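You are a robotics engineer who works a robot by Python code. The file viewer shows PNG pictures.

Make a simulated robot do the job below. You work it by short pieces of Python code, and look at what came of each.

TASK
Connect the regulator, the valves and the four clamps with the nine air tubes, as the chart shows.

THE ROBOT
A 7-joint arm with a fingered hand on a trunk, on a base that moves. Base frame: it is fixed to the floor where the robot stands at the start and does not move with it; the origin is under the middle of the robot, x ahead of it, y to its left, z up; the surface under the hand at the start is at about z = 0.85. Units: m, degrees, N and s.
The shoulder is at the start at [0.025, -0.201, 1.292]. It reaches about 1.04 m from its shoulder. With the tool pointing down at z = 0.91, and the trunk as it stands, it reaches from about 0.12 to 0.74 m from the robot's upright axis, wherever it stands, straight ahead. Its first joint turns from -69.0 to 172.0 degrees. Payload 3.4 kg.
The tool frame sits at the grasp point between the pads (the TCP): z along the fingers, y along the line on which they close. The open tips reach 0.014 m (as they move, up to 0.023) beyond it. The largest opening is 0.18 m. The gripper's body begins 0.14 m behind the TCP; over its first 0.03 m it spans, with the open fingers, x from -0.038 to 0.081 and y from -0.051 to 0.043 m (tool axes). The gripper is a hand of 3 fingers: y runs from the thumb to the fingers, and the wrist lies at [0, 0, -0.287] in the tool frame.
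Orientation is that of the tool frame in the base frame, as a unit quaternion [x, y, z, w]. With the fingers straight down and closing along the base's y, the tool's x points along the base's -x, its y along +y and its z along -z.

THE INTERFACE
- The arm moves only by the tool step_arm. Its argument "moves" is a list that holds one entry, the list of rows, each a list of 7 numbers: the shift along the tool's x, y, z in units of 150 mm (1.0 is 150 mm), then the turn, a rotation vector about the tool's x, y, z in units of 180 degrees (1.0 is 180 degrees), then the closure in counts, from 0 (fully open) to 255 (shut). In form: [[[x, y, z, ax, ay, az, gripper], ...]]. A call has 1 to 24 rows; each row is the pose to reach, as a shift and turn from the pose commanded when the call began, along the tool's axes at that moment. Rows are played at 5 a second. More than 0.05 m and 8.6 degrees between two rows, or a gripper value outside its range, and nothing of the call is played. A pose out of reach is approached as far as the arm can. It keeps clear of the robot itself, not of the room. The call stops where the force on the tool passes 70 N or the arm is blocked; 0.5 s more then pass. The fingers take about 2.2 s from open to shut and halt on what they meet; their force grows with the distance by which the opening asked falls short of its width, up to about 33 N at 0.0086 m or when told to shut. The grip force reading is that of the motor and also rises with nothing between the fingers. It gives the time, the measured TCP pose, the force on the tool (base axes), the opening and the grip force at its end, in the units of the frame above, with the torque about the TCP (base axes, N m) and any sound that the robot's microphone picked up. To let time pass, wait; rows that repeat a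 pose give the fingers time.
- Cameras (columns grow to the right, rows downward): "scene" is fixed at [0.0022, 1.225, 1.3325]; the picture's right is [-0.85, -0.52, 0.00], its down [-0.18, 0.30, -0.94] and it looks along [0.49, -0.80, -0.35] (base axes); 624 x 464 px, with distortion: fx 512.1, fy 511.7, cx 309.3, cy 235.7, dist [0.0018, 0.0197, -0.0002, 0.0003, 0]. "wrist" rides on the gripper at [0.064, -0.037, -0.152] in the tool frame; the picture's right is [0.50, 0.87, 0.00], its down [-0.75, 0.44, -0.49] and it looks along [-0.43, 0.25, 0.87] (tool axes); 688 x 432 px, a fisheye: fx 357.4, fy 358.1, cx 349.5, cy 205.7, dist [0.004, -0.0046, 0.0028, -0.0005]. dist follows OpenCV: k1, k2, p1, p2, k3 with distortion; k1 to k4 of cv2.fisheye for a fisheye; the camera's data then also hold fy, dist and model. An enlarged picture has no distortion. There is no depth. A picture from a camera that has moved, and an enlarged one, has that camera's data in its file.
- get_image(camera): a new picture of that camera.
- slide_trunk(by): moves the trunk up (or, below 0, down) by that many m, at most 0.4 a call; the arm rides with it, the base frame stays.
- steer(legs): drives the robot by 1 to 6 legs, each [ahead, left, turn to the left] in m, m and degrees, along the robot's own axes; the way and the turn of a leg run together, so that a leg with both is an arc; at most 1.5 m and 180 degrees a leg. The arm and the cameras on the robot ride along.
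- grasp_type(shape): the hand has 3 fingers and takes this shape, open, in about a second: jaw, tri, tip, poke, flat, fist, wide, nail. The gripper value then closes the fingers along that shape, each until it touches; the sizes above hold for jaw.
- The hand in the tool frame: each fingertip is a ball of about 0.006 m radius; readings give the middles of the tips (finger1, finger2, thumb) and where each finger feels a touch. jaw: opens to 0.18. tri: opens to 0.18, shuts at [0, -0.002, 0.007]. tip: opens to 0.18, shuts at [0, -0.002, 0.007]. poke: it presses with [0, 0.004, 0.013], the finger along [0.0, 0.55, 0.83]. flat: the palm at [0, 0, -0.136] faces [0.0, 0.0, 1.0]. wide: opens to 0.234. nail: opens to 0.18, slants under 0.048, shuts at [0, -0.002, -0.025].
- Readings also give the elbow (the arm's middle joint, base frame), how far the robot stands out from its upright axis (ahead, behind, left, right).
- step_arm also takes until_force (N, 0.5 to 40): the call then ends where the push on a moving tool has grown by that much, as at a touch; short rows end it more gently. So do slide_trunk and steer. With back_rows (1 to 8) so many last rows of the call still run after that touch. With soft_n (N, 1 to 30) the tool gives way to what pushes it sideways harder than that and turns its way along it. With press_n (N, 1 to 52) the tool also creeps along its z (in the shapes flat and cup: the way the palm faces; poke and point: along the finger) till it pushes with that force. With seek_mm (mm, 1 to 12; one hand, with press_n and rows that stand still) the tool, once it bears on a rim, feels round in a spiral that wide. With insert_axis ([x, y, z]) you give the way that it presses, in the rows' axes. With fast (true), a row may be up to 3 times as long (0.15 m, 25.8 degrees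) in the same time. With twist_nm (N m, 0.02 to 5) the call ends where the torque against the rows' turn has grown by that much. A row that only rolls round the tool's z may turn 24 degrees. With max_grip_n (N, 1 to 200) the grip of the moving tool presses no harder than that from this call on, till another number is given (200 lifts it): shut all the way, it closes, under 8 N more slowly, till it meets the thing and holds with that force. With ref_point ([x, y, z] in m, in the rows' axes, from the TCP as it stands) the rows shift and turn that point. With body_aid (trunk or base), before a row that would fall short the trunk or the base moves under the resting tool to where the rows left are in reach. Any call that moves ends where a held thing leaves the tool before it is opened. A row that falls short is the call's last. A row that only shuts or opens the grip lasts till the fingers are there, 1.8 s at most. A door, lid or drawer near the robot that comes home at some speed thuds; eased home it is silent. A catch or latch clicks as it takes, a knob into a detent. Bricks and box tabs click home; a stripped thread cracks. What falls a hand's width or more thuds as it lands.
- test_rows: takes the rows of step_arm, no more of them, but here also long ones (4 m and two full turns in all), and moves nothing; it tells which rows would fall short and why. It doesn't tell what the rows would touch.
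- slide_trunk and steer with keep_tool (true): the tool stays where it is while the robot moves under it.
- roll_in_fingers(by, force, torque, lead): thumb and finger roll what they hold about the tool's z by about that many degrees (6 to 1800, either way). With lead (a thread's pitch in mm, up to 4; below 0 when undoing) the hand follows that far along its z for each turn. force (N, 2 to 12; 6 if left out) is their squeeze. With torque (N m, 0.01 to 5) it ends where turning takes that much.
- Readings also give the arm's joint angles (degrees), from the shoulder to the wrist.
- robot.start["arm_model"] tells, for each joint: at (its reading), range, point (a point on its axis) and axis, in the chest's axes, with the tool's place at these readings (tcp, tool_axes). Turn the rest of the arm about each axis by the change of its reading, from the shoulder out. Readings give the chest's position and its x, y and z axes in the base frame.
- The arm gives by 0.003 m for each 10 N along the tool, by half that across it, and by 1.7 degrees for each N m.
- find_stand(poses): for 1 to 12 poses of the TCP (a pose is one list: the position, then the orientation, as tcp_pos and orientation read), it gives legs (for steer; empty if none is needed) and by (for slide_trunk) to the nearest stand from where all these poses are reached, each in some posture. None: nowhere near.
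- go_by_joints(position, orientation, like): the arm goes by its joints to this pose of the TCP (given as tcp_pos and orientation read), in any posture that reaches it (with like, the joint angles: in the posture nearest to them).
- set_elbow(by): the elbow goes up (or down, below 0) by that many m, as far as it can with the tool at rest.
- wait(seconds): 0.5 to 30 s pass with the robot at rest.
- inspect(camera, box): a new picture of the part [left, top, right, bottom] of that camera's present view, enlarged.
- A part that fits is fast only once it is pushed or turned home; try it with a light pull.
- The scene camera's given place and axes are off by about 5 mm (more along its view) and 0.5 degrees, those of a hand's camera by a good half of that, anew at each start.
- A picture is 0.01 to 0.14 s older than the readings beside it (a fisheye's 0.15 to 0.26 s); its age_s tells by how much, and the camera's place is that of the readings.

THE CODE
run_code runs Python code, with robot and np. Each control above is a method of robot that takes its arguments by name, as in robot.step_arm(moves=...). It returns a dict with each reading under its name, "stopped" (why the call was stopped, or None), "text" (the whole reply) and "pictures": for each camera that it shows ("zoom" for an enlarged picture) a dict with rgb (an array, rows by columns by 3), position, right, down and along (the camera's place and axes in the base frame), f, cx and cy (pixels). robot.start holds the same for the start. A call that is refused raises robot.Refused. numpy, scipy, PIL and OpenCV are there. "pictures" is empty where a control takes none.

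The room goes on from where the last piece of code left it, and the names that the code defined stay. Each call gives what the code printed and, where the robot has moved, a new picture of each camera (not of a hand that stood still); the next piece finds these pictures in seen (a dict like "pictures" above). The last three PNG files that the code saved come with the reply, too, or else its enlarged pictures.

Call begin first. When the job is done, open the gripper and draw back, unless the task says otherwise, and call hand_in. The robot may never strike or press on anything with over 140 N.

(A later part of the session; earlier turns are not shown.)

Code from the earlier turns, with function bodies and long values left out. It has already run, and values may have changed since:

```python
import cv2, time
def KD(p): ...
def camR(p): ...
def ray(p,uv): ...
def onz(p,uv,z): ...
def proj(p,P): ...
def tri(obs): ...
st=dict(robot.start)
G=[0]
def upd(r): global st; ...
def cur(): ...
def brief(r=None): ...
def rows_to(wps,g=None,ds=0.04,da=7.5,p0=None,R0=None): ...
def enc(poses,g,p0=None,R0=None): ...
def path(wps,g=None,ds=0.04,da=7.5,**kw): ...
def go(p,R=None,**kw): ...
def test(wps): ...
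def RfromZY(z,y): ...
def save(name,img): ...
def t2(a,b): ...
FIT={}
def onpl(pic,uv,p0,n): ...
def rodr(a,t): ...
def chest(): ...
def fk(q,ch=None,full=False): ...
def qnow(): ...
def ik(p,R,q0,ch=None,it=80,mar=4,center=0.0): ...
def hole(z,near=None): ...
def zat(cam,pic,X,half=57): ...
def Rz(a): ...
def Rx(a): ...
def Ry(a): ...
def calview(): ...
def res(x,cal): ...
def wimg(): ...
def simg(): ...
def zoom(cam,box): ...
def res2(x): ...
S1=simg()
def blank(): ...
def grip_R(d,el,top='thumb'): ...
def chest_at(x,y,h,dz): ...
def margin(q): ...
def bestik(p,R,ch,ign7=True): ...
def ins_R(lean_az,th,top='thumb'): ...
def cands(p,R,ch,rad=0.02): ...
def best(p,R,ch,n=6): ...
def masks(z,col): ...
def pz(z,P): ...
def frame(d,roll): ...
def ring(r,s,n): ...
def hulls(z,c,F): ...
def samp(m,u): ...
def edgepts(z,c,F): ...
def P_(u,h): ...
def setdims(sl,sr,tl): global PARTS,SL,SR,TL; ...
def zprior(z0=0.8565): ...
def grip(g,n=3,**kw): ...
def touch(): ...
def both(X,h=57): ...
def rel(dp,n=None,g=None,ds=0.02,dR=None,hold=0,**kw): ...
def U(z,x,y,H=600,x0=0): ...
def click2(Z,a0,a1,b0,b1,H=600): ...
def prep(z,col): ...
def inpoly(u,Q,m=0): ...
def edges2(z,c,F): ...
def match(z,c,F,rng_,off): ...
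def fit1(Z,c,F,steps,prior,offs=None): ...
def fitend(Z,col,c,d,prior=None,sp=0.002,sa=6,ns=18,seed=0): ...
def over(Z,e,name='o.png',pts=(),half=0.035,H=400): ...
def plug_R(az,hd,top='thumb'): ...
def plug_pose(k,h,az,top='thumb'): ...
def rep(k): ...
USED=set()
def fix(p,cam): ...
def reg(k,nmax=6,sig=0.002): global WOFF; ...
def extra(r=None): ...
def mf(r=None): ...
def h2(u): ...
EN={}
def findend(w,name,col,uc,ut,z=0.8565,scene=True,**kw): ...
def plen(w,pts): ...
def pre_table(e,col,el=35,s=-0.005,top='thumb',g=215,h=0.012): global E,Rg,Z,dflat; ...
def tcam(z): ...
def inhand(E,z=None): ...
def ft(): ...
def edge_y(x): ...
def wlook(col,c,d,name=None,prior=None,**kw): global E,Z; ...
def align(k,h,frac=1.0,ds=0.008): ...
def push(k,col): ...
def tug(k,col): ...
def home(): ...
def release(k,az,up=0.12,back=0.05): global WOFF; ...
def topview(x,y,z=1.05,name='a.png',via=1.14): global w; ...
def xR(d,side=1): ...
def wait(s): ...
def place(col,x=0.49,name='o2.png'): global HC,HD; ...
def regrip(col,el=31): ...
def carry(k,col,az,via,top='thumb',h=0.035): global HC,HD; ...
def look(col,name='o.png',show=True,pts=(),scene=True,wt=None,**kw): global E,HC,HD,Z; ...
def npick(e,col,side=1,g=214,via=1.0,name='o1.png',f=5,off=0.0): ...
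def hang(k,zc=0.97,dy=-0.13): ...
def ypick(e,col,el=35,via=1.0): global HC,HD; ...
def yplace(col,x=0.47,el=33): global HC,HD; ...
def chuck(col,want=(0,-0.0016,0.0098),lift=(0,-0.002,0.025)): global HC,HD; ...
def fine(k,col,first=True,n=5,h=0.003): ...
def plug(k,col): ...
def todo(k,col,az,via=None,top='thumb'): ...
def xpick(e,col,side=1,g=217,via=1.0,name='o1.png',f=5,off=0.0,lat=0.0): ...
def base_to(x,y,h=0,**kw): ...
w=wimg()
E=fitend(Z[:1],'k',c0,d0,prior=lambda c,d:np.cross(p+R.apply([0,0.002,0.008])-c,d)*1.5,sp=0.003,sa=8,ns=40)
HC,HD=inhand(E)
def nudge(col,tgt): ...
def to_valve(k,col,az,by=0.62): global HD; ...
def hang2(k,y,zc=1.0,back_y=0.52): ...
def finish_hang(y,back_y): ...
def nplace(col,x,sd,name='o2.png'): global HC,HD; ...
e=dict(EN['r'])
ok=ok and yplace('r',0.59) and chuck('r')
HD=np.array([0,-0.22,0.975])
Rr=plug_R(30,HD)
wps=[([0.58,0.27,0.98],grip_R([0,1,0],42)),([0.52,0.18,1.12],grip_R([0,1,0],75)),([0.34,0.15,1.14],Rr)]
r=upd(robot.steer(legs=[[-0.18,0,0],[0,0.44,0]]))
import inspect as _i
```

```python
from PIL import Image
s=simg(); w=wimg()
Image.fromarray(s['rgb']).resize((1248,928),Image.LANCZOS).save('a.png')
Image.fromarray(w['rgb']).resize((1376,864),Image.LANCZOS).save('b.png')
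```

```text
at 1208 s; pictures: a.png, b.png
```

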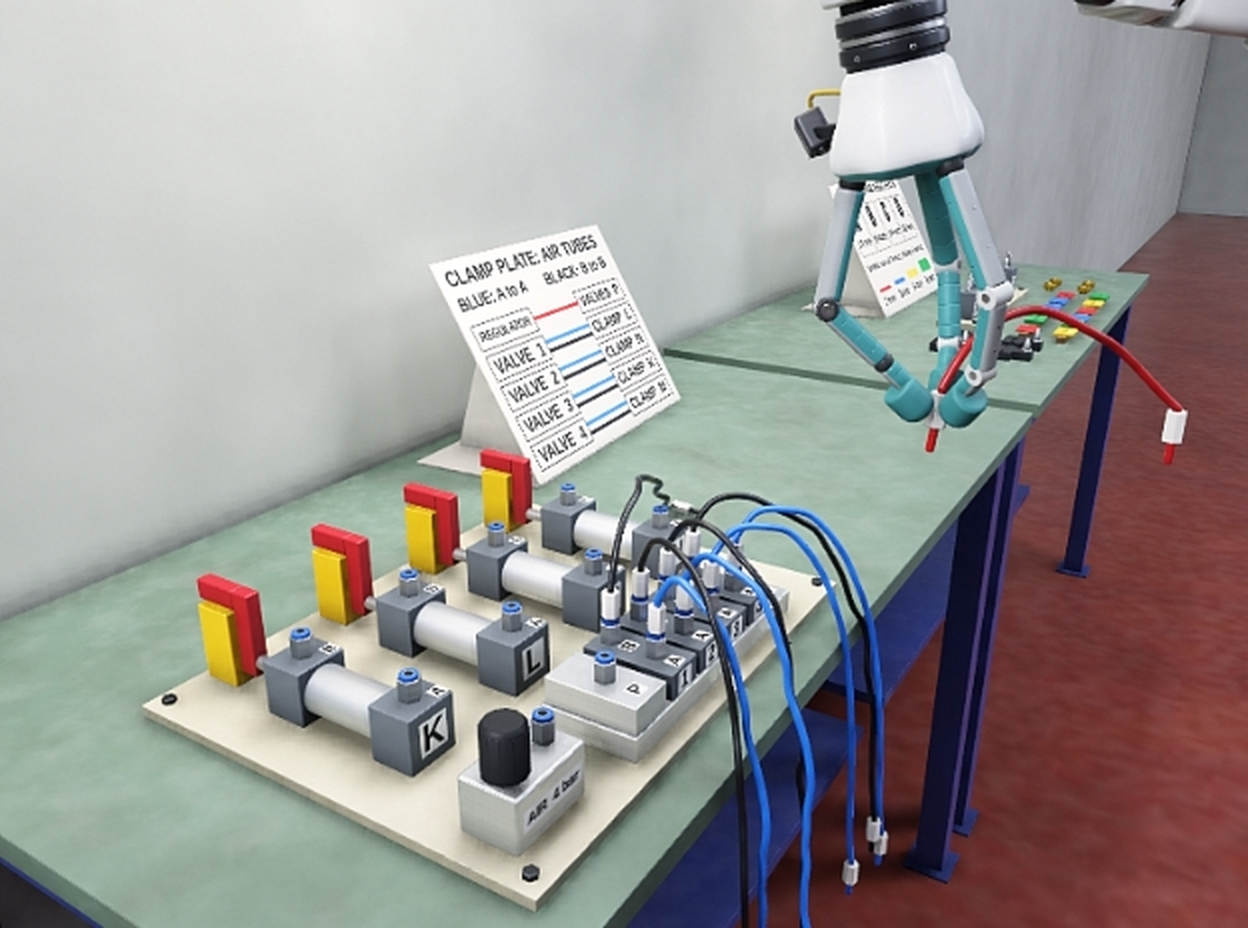

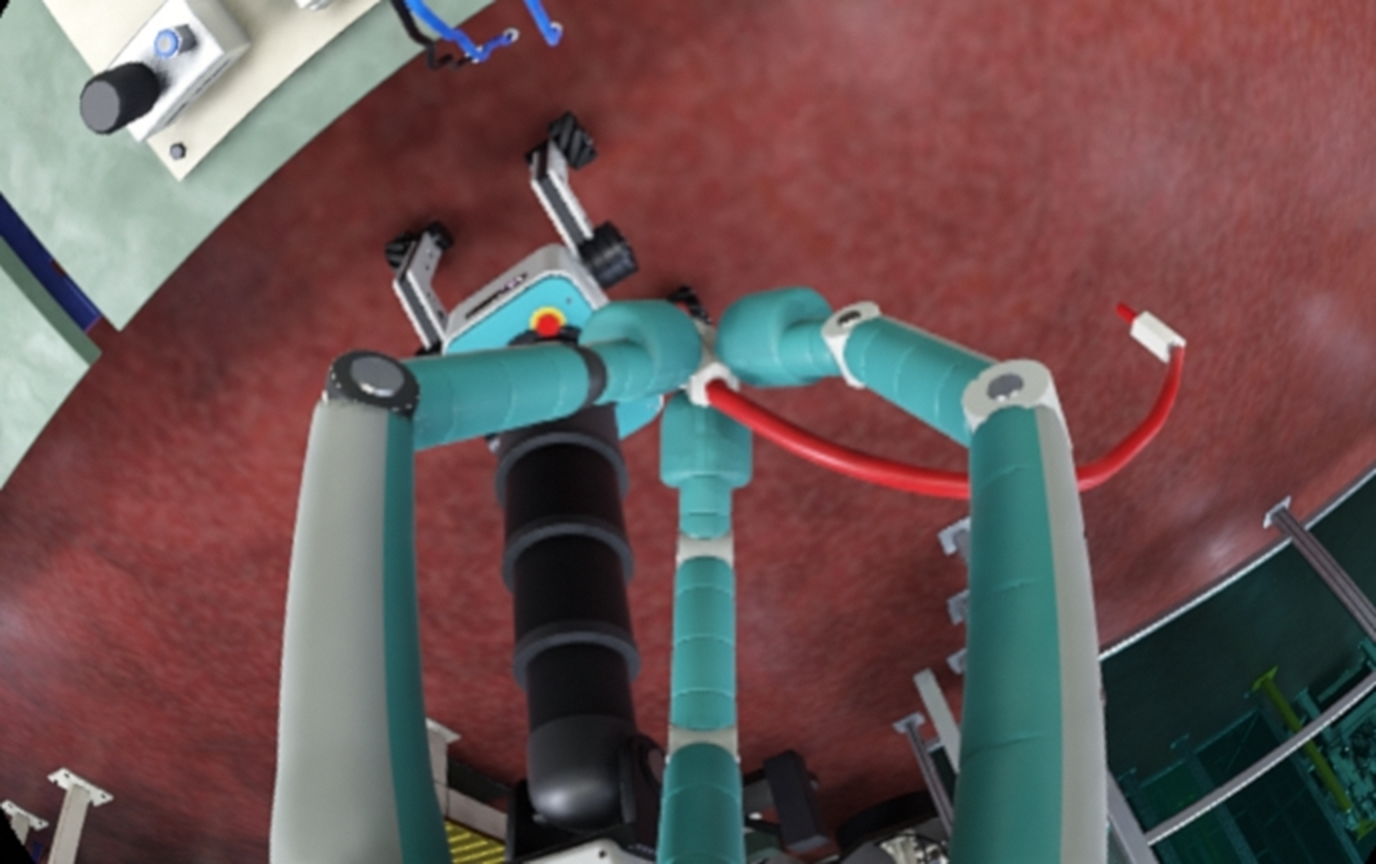

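```python
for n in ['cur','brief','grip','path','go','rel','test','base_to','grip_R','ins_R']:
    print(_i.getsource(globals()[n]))
grip(255,1,max_grip_n=33)
ok=carry('R','r',30,[([0.22,0.74,1.08],plug_R(30,HD))]);print(ok)
```

```text
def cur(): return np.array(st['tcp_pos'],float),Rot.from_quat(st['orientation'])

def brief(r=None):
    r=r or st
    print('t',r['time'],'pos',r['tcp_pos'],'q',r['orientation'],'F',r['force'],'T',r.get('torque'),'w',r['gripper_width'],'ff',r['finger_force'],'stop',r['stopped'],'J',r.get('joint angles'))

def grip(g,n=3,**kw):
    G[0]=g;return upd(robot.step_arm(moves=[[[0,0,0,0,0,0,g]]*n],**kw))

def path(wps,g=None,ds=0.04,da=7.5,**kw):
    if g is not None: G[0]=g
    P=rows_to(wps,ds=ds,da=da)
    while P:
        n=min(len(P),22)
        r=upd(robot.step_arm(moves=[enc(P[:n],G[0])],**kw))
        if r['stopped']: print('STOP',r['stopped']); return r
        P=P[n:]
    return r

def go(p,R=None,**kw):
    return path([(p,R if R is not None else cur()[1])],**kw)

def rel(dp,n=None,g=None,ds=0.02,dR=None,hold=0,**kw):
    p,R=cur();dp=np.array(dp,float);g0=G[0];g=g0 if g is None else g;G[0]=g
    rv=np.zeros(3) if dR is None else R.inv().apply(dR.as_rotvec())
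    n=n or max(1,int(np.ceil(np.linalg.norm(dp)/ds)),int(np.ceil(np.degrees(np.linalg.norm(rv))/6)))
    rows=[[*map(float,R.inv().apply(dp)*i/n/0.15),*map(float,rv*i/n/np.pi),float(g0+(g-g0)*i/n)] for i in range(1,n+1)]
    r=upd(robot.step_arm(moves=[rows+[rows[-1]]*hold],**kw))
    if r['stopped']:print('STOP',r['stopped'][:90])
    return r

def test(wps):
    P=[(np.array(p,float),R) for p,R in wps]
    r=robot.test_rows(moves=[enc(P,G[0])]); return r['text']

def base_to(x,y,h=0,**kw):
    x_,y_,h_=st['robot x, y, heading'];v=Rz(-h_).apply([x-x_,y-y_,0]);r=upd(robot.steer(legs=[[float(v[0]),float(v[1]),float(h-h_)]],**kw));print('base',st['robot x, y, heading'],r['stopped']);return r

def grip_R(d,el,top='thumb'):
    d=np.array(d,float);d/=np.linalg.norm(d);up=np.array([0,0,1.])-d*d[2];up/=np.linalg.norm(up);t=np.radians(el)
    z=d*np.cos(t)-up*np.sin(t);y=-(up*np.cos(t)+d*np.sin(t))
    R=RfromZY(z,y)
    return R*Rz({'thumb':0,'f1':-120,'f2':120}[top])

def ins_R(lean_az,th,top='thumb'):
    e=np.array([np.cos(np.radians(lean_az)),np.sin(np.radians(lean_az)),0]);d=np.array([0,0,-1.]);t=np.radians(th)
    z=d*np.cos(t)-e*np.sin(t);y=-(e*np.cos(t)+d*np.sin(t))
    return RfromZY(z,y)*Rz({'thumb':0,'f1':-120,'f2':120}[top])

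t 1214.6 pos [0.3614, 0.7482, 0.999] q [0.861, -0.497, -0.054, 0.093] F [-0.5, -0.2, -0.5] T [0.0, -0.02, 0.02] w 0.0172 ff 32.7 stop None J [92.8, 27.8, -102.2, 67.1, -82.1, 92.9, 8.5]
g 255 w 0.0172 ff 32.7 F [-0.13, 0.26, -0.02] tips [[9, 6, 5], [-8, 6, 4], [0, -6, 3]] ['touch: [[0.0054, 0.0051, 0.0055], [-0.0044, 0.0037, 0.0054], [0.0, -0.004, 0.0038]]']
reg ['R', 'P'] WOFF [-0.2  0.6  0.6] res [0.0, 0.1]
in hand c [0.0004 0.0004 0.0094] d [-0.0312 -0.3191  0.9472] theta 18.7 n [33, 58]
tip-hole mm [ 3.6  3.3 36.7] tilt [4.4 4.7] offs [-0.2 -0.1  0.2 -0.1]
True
at 1215 s; pictures: scene, wrist, o.png
```

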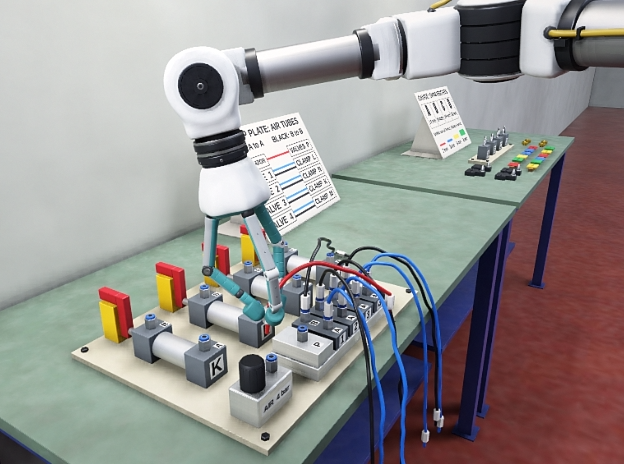

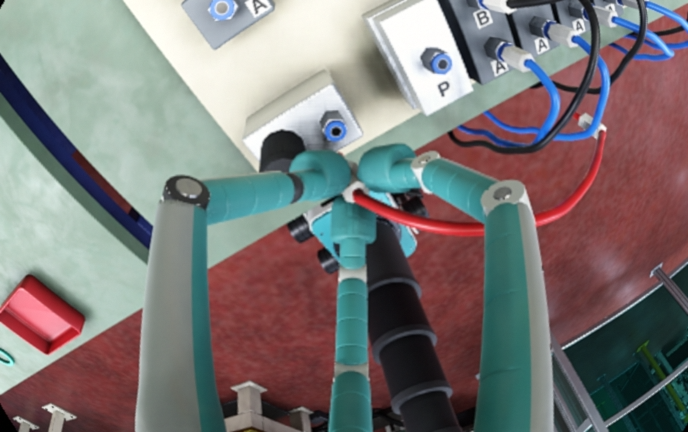

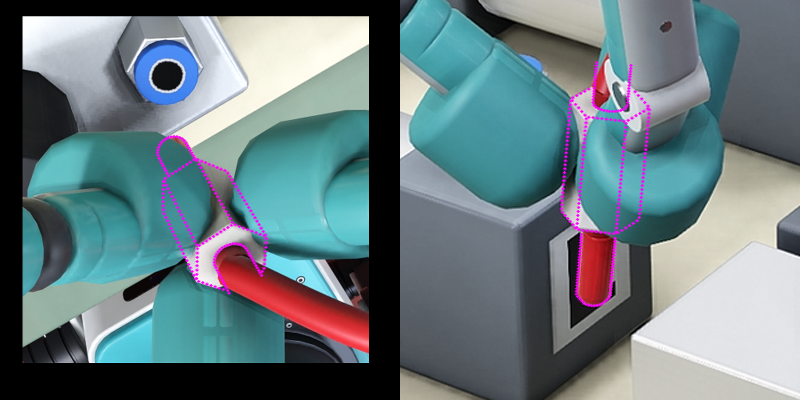

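```python
wait(2);look('r',show=False,sp=0.001,sa=4,ns=12);rep('R')
print(fine('R','r'),E['n'])
```

```text
in hand c [0.0003 0.0004 0.0093] d [-0.0268 -0.3199  0.9471] theta 18.7 n [35, 61]
tip-hole mm [ 3.6  3.2 36.8] tilt [4.6 4.5] offs [-0.1 -0.1  0.2 -0. ]
reg ['P'] WOFF [-1.3  1.5  0.9] res [0.1]
in hand c [0.0006 0.0007 0.0092] d [-0.0278 -0.2949  0.9551] theta 17.2 n [32, 38]
tip-hole mm [-0.8 -0.1 10.4] tilt [-1.4 -1. ] offs [-0.3 -0.   0.3 -0.1]
reg ['P'] WOFF [0.3 1.4 0.2] res [0.1]
in hand c [0.0004 0.0006 0.0096] d [-0.0287 -0.302   0.9529] theta 17.7 n [32, 34]
tip-hole mm [-0.  -0.7  2.8] tilt [0.2 0.1] offs [-0.2 -0.1  0.2 -0.1]
reg ['P'] WOFF [-0.2  0.9  0.6] res [0.1]
in hand c [-0.      0.0007  0.0104] d [-0.0216 -0.2895  0.9569] theta 16.9 n [28, 32]
tip-hole mm [-0.3  0.2  2.8] tilt [-0.3 -0.6] offs [-0.1 -0.   0.1 -0. ]
True [28, 32]
at 1224 s; pictures: scene, wrist, o1.png
```

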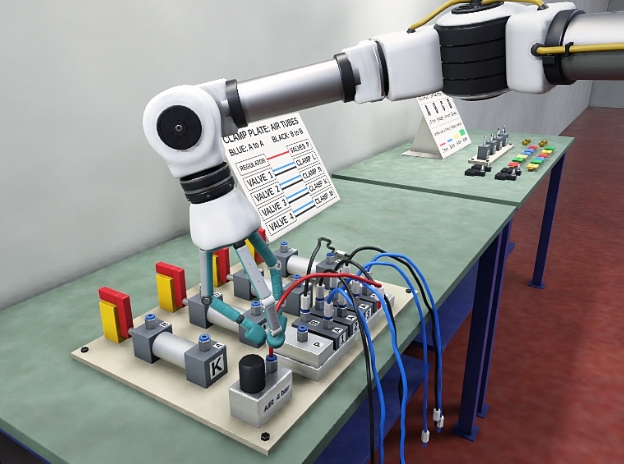

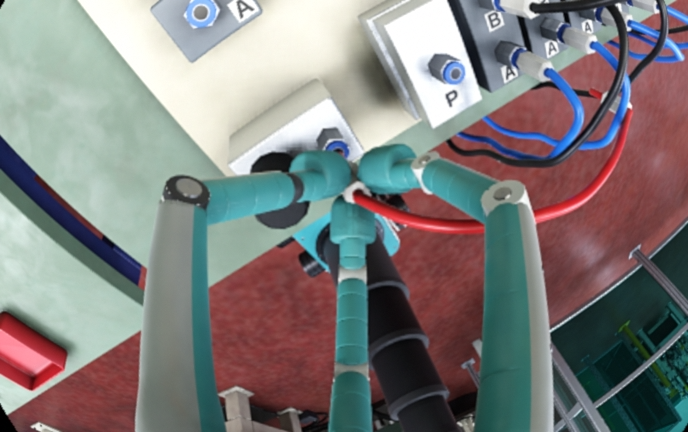

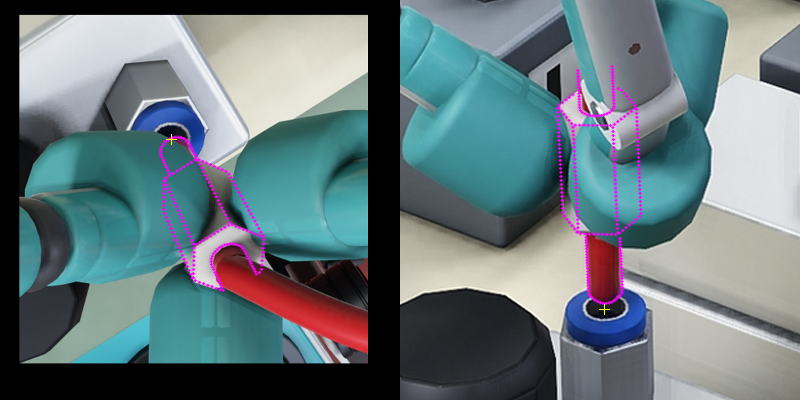

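```python
ok=plug('R','r');print(ok)
Z=both(FIT['R']+[0,0,0.01]);over(Z,None,'o2.png')
```

```text
mouth [-0.05, -0.18, 0.58]
5 1.58 | 7 3.47 | 9 2.46 | 11 4.52 | 13 6.34 | 15 8.62 | 17 8.82 | 19 7.97 heard: snap | home [-0.57, -1.7, 12.47]
pull [1.02, 1.55, -5.82] [] hand rose 2.0
True
at 1239 s; pictures: scene, wrist, o2.png
```

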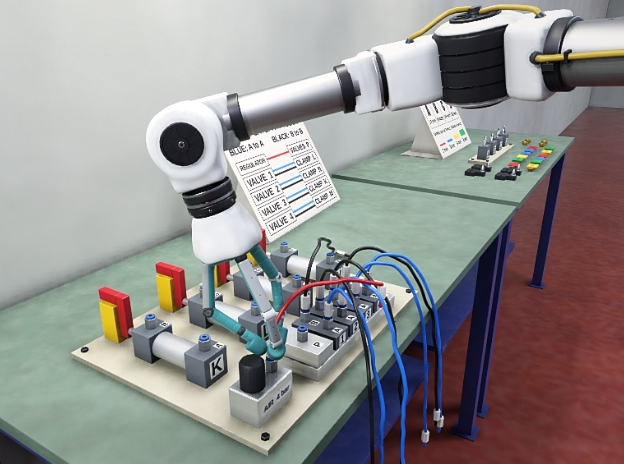

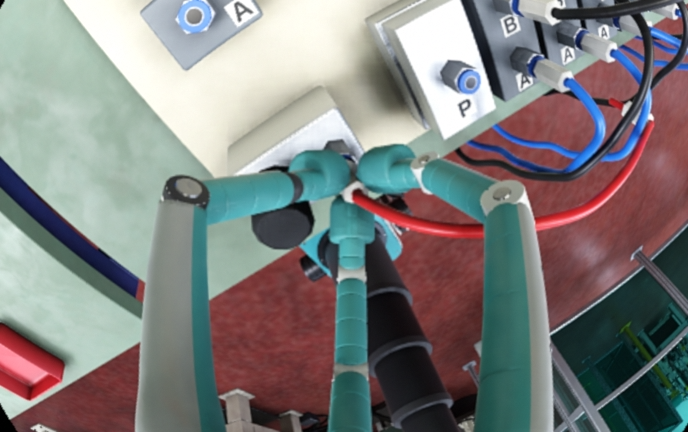

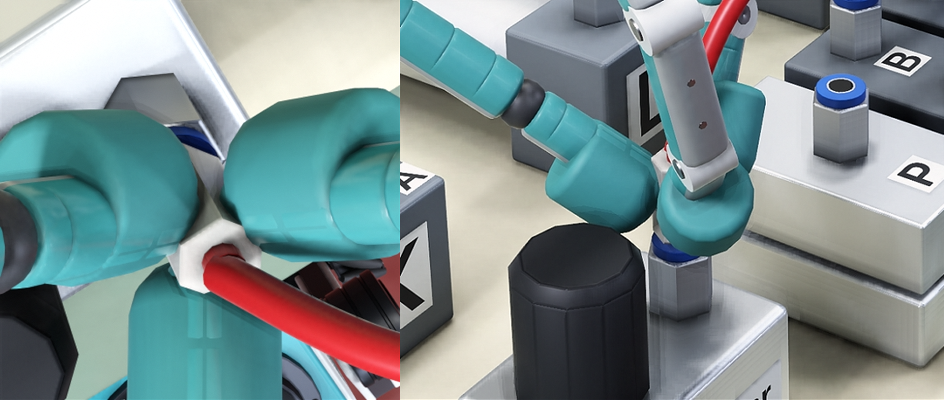

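```python
release('R',30);brief();wait(1.5)
s=simg(); w=wimg()
Image.fromarray(s['rgb']).resize((1248,928),Image.LANCZOS).save('a.png')
Image.fromarray(w['rgb']).resize((1376,864),Image.LANCZOS).save('b.png')
```

```text
t 1244.7 pos [0.4062, 0.7752, 1.0665] q [0.856, -0.495, -0.064, 0.138] F [0.3, 0.0, 0.2] T [-0.01, 0.03, 0.02] w 0.0309 ff 0.0 stop None J [96.3, 14.6, -101.8, 45.0, -80.6, 104.1, -0.4]
at 1246 s; pictures: scene, wrist, a.png, b.png
```

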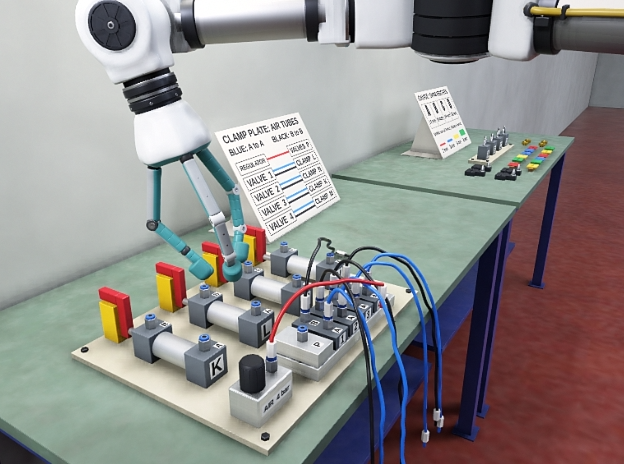

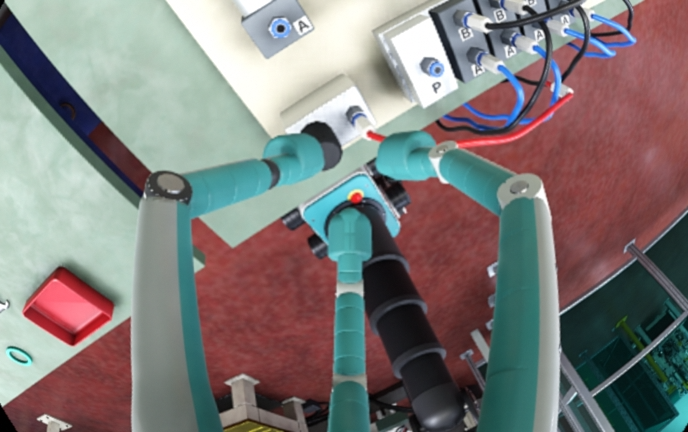

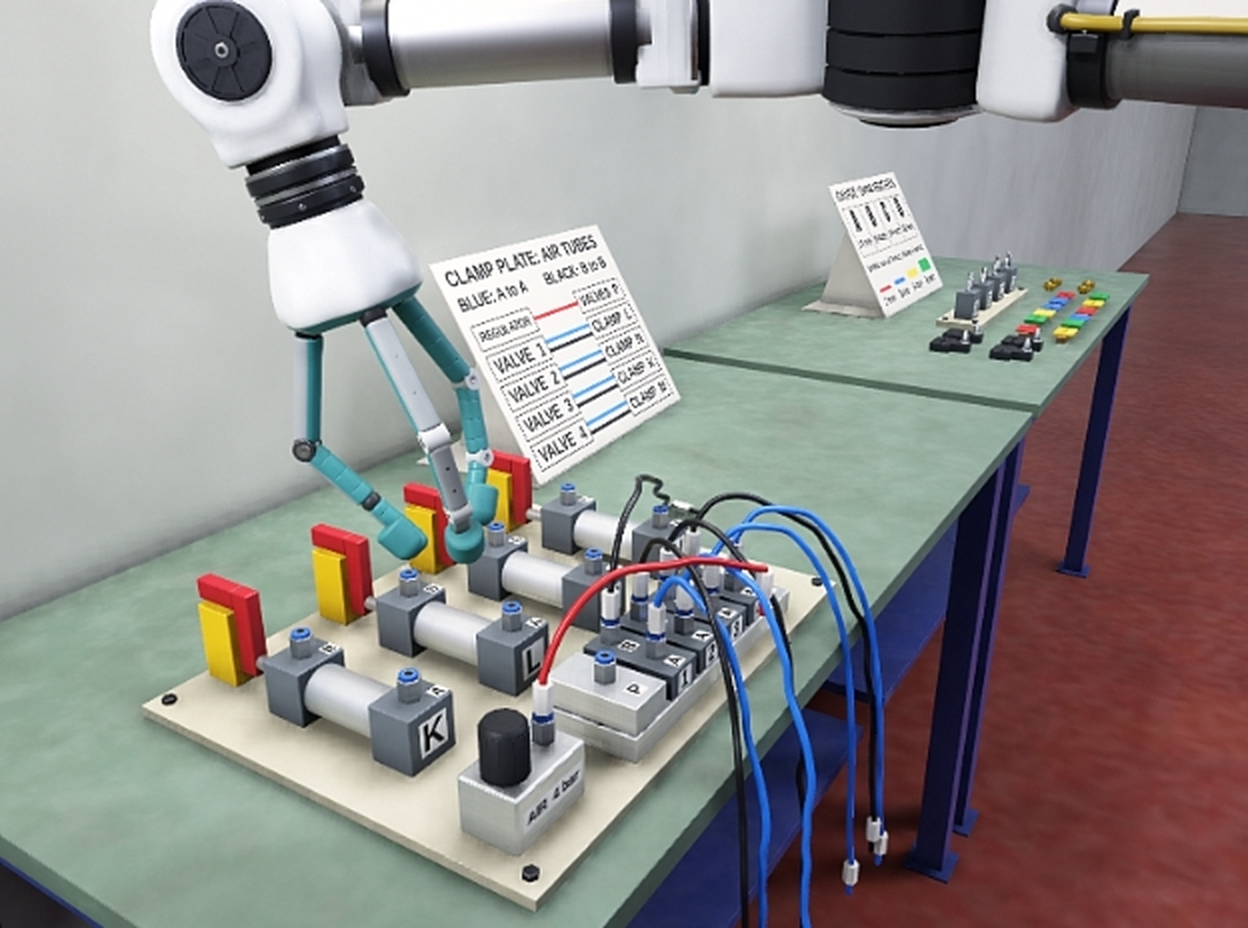

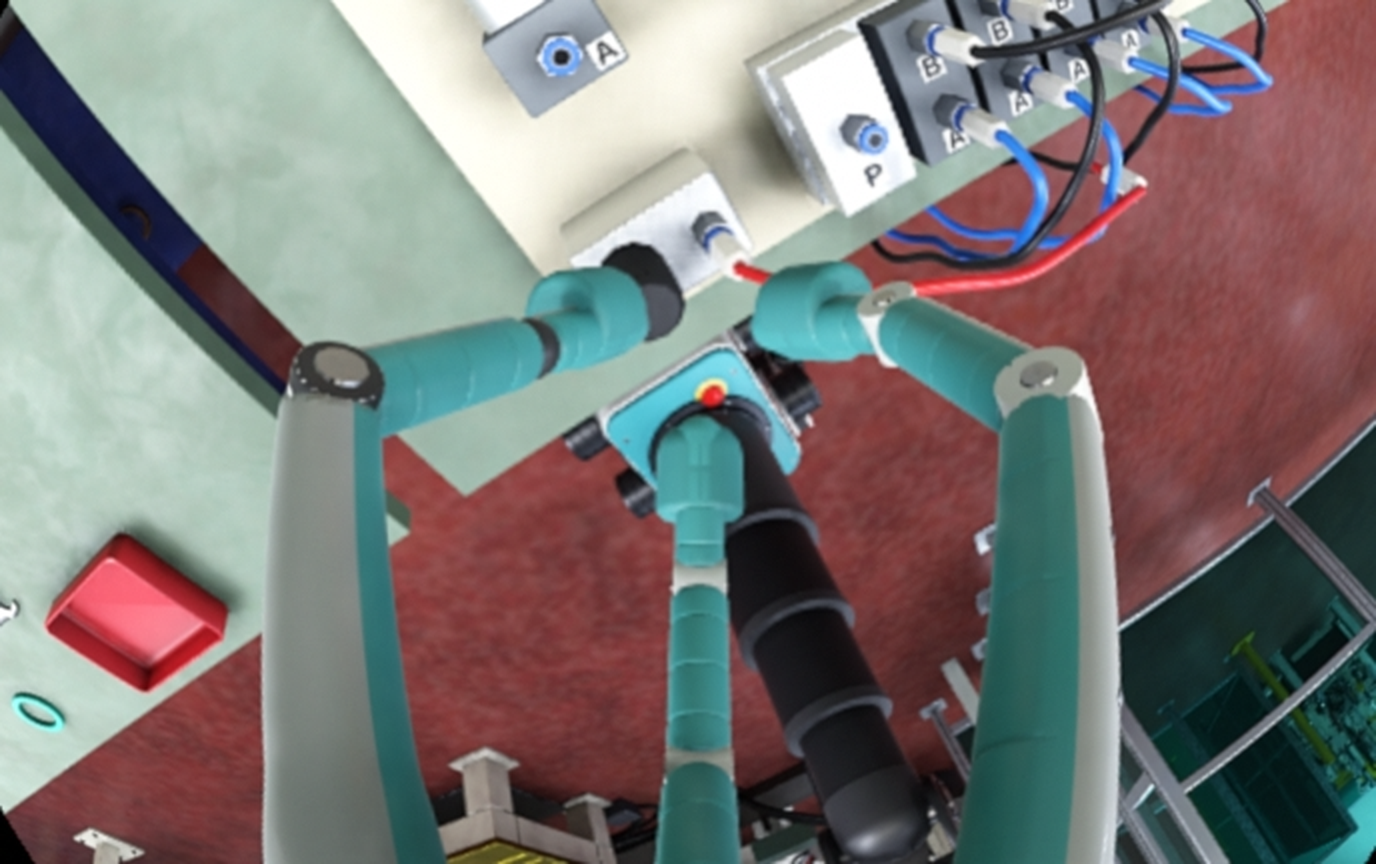

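```python
X,res=tri([(s,h2((766,585))),(w,h2((1125,180)))]);print(X,res)
z1=zat('wrist',w,X,80);z2=zat('scene',S1,X,70)
save('a.png',z1['rgb']);save('b.png',z2['rgb'])
Z=both(X);E=fitend(Z,'r',X,[0,0,-1],sp=0.003,sa=12,ns=24);print(E['c'],E['d'],E['n']);over(Z,E,'o.png')
```

```text
[0.2857 0.5424 0.9528] [np.float64(4.8598193403576795e-05), np.float64(4.859819340359243e-05)]
[0.2863 0.5445 0.9545] [-0.0052  0.0041 -1.    ] [43, 73]
at 1246 s; pictures: a.png, b.png, o.png
```

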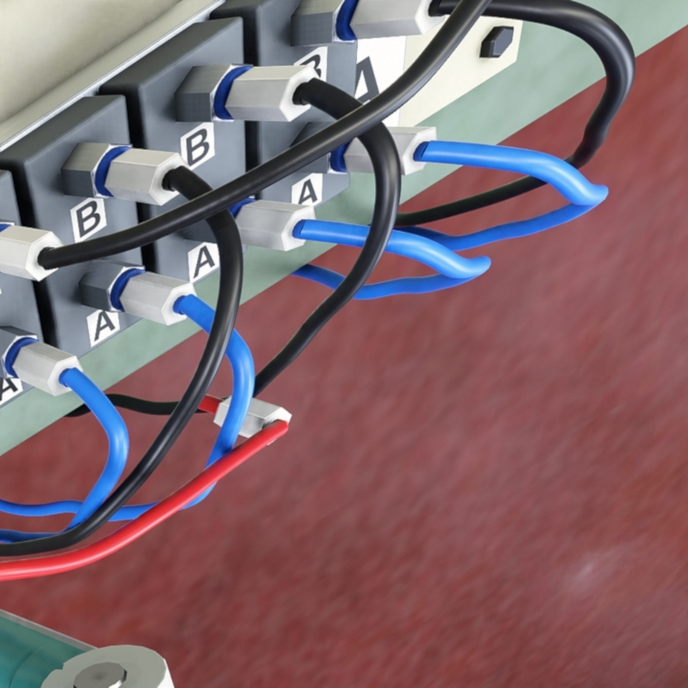

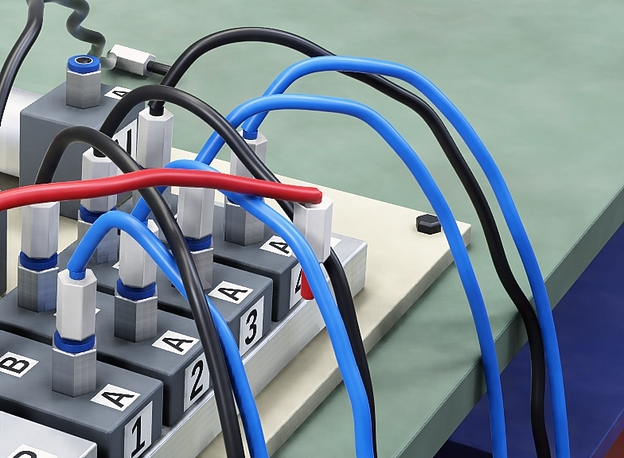

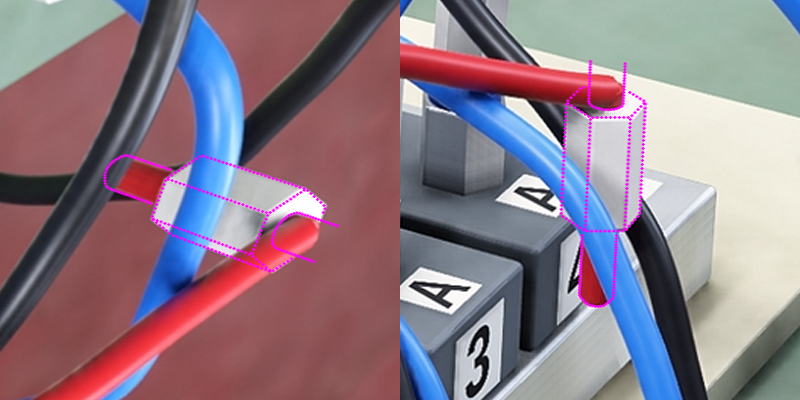

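```python
def curve(pa,A,pb,B):
    A=h2(A);B=h2(B);t=np.linspace(0,len(B)-1,400);Bi=np.c_[np.interp(t,range(len(B)),B[:,0]),np.interp(t,range(len(B)),B[:,1])]
    db=ray(pb,Bi);o=[]
    for a in A:
        da=ray(pa,a);n=np.cross(da,db);n/=np.linalg.norm(n,axis=1)[:,None];e=np.abs(n@(pb['position']-pa['position']));i=e.argmin()
        X,r=tri([(pa,a),(pb,Bi[i])]);o.append(X);print(np.round(X,4),round(r[0]*1000,1))
    return np.array(o)
print('red');Cr=curve(s,[(548,660),(565,620),(590,592),(620,573),(660,565),(690,562),(730,564),(764,569)],w,[(738,268),(765,277),(840,287),(915,290),(970,284),(1025,274),(1060,252),(1100,223),(1143,190)])
print('2A');C2=curve(s,[(700,560),(720,562),(745,580),(765,610),(780,660),(790,700)],w,[(1070,97),(1095,115),(1112,145),(1113,185),(1104,220),(1095,235),(1050,243)])
print('2B');C3=curve(s,[(650,548),(665,543),(685,560),(705,600),(720,660),(730,700)],w,[(1050,17),(1080,35),(1097,80),(1098,130),(1080,180),(1050,225),(1010,255),(970,263),(900,257)])
```

```text
red
[0.3573 0.7397 0.9644] 0.0
[0.3544 0.7227 0.9875] 0.1
[0.347  0.7029 1.0018] 0.0
[0.3372 0.6797 1.0088] 0.1
[0.3218 0.6508 1.0066] 0.1
[0.3133 0.6212 0.9989] 0.0
[0.3002 0.5802 0.9835] 0.0
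[0.2868 0.5456 0.968 ] 0.1
2A
[0.3324 0.5666 0.9732] 0.0
[0.3039 0.5901 0.9884] 0.0
[0.2879 0.5787 0.9725] 0.0
[0.2695 0.581  0.953 ] 0.0
[0.2871 0.4988 0.8614] 0.0
[0.2744 0.4861 0.8281] 10.4
2B
[0.3387 0.6356 1.0098] 0.0
[0.3486 0.5948 0.9953] 0.0
[0.3458 0.5665 0.9699] 0.0
[0.3502 0.5193 0.9114] 0.1
[0.279  0.637  0.9356] 0.0
[0.2676 0.642  0.9086] 0.0
at 1246 s; pictures: none, as the robot has not moved
```

```python
def azv(a): return np.array([np.cos(np.radians(a)),np.sin(np.radians(a)),0.])
P0=np.array([0.3305,0.667,1.008]);R0=RfromZY([0,0,-1],azv(153))
root=FIT['R']+[0,0,0.024];o=P0+[0,0,0.004]-root;r0=np.linalg.norm(o);el0=np.degrees(np.arcsin(o[2]/r0));a0=np.degrees(np.arctan2(o[1],o[0]))%360;print(r0,el0,a0)
def sph(a,el,r=r0): return root+r*(azv(a)*np.cos(np.radians(el))+[0,0,np.sin(np.radians(el))])
sw=[(sph(a0,48,r0+0.002),R0),(sph(a0,58,r0+0.004),R0)]+[(sph(a,58,r0+0.004),Rz(a-a0)*R0) for a in (235,220,205,190,175,165)]+[(sph(165,48,r0),Rz(165-a0)*R0),(sph(165,38,r0-0.002),Rz(165-a0)*R0)]
print(test([(P0+[0,0,0.06],R0),(P0+[0,0,0.004],R0)]+sw)[:400])
path([(P0+[0,0,0.06],R0),(P0+[0,0,0.005],R0)],g=213,ds=0.02);wait(0.7);brief()
Z=both(P0,80);over(Z,None,'o.png',pts=[P0])
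```

```text
0.10462045944005648 36.34303249909825 250.92274151408301
every row is in reach
fingertips at the last pose, as now bent (base frame): [[0.267, 0.785, 1.005], [0.302, 0.77, 1.005], [0.272, 0.747, 1.006]]
t 1250.1 pos [0.3312, 0.6667, 1.0128] q [-0.522, 0.853, -0.001, -0.002] F [0.6, 1.2, 0.1] T [-0.03, 0.03, -0.03] w 0.03 ff 0.1 stop None J [94.2, 48.7, -100.5, 89.0, -87.7, 82.7, 67.1]
at 1250 s; pictures: scene, wrist, o.png
```

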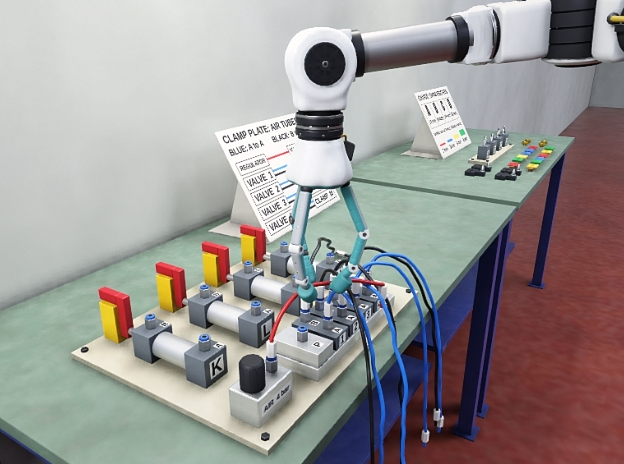

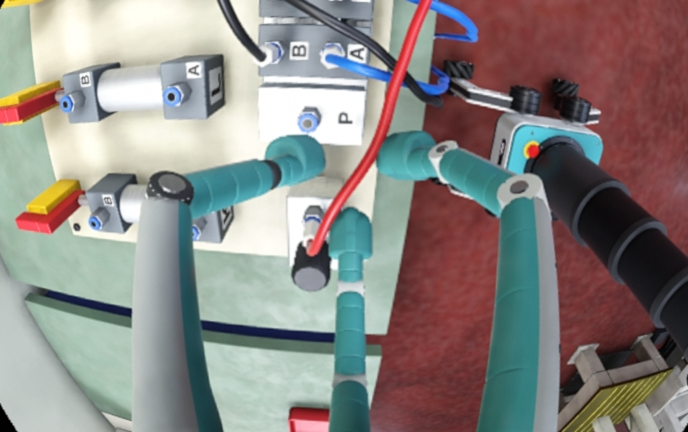

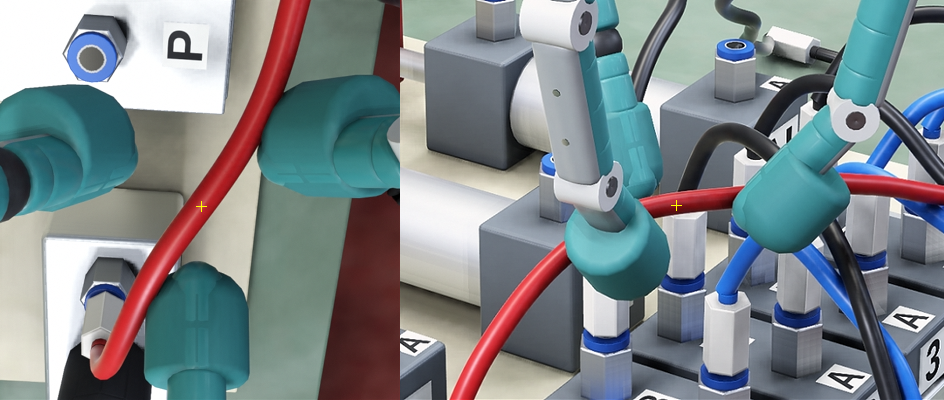

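```python
grip(255,5,max_grip_n=5);ft()
path(sw[:2],ds=0.008);wait(1);ft()
```

```text
g 255 w 0.0001 ff 4.9 F [-0.06, 0.06, 0.16] tips [[8, 6, 10], [-7, 5, 8], [0, -6, 7]] []
g 255 w 0.0001 ff 4.7 F [0.06, 0.44, -1.13] tips [[8, 6, 10], [-8, 6, 7], [0, -6, 7]] []
at 1255 s; pictures: scene, wrist
```

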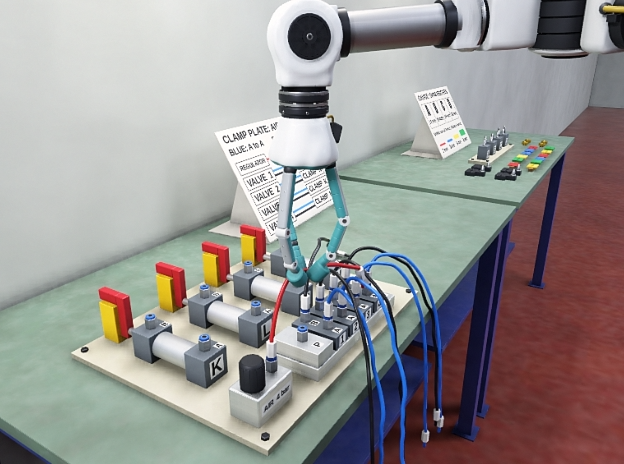

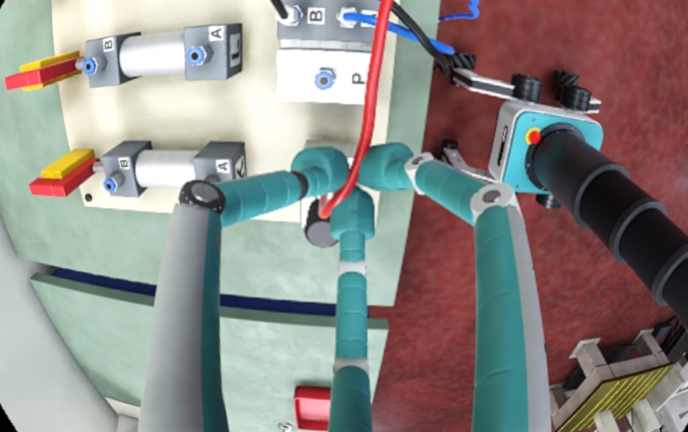

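```python
z=zoom('scene',[260,220,420,339]);save('a.png',cv2.resize(z['rgb'],None,fx=1.5,fy=1.5))
```

```text
at 1255 s; pictures: a.png
```

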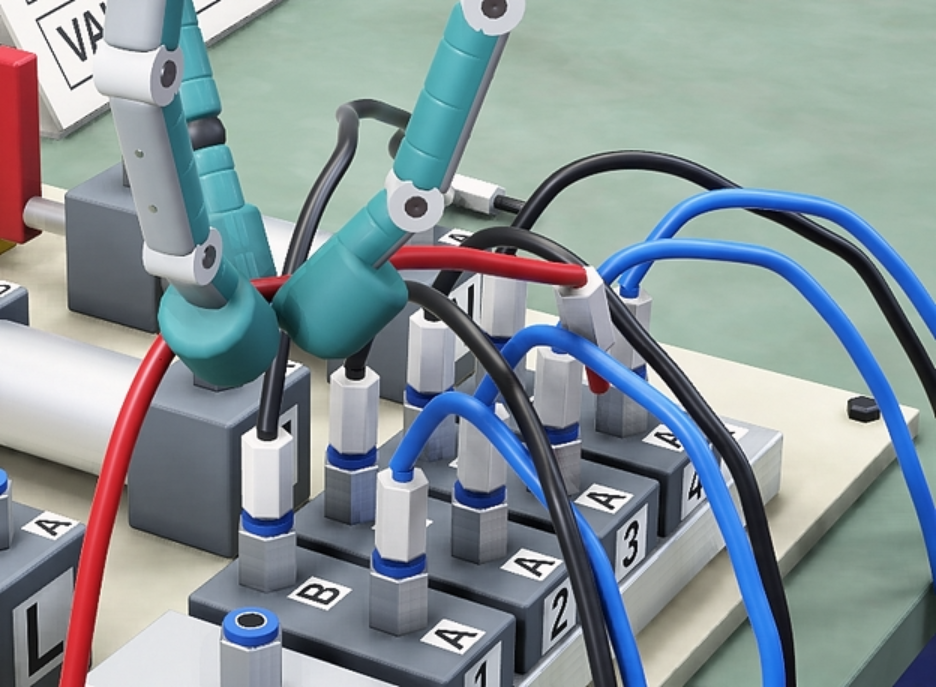

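```python
path([(sph(252,55,0.13),R0),(sph(252,52,0.165),R0)],ds=0.008);wait(1);ft()
z=zoom('scene',[260,190,420,309]);save('a.png',cv2.resize(z['rgb'],None,fx=1.5,fy=1.5))
```

```text
g 255 w 0.0001 ff 5.1 F [-0.01, 0.34, -0.24] tips [[2, 4, 6], [-6, 3, 8], [-1, -4, 9]] []
at 1258 s; pictures: scene, wrist, a.png
```

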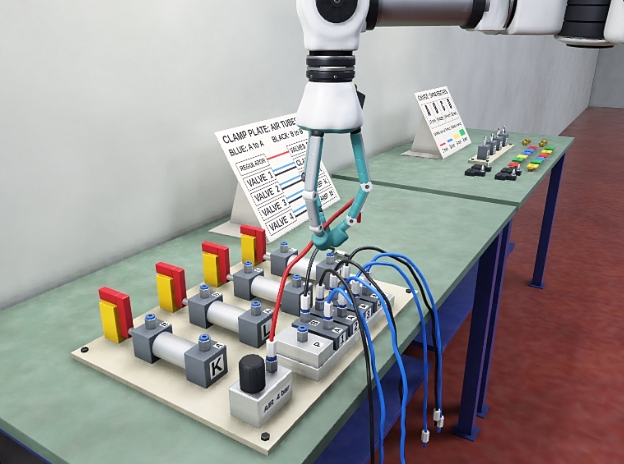

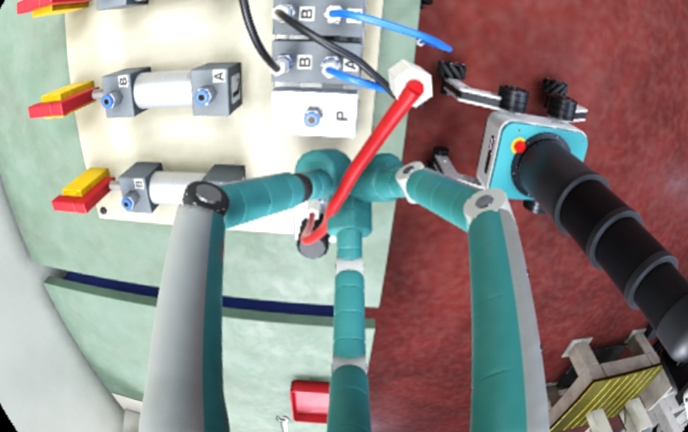

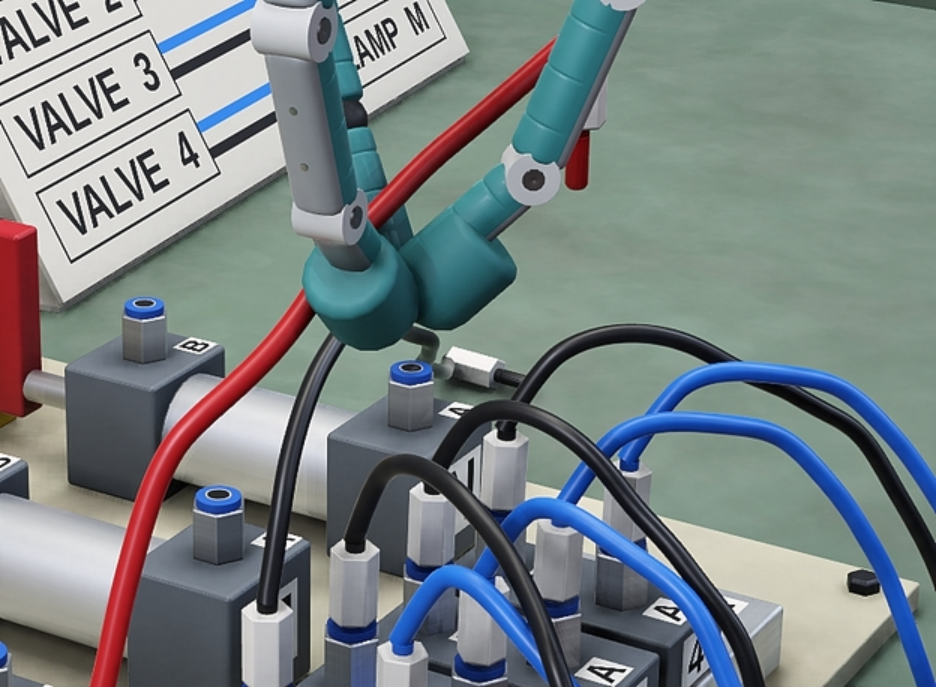

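```python
sw=[(sph(a,50,0.165),Rz(a-a0)*R0) for a in (240,225,210,195,180,165)]+[(sph(165,el,r),Rz(165-a0)*R0) for el,r in((40,0.165),(30,0.163),(20,0.16))]
t=test(sw);print(t[:200])
if t.startswith('every'):
    path(sw,ds=0.015);wait(1);ft();brief()
```

```text
every row is in reach
fingertips at the last pose, as now bent (base frame): [[0.214, 0.79, 0.998], [0.22, 0.786, 0.996], [0.212, 0.782, 0.996]]
g 255 w 0.0001 ff 4.6 F [0.21, -0.08, 0.01] tips [[2, 4, 6], [-6, 3, 8], [-1, -4, 9]] []
t 1264.6 pos [0.2148, 0.7869, 1.0049] q [0.198, 0.98, 0.001, 0.0] F [0.6, -0.5, 0.2] T [0.0, 0.01, 0.02] w 0.0001 ff 4.6 stop None J [125.1, 27.0, -143.6, 110.8, -67.2, 49.1, 173.2]
at 1265 s; pictures: scene, wrist
```

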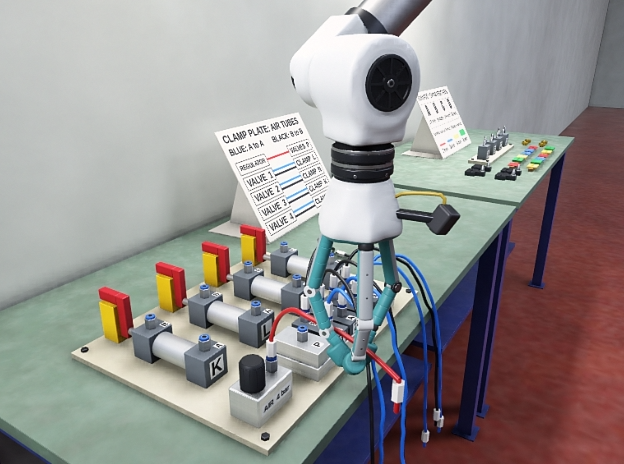

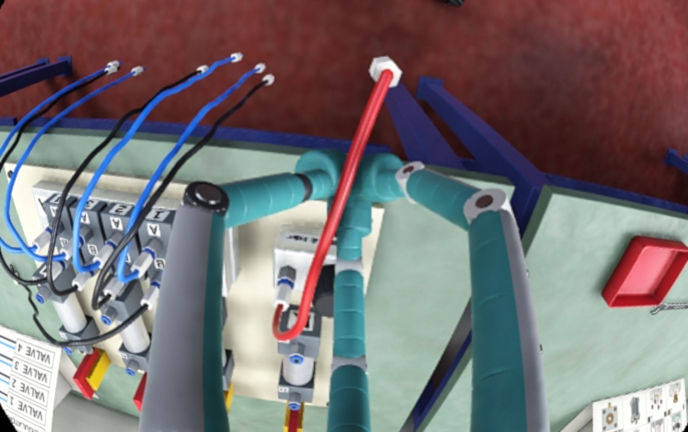

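```python
rel([0,0,-0.012],ds=0.004);grip(205,4);wait(1);rel([0,0,0.08],ds=0.01);wait(2);brief()
s=simg(); w=wimg()
Image.fromarray(s['rgb']).resize((1248,928),Image.LANCZOS).save('a.png')
Image.fromarray(w['rgb']).resize((1376,864),Image.LANCZOS).save('b.png')
```

```text
t 1272.7 pos [0.2139, 0.7871, 1.0733] q [0.198, 0.98, 0.001, 0.0] F [-0.3, 0.0, -0.2] T [-0.02, 0.02, 0.0] w 0.0343 ff 0.0 stop None J [130.9, 30.7, -139.1, 111.5, -62.7, 57.5, 170.4]
at 1273 s; pictures: scene, wrist, a.png, b.png
```

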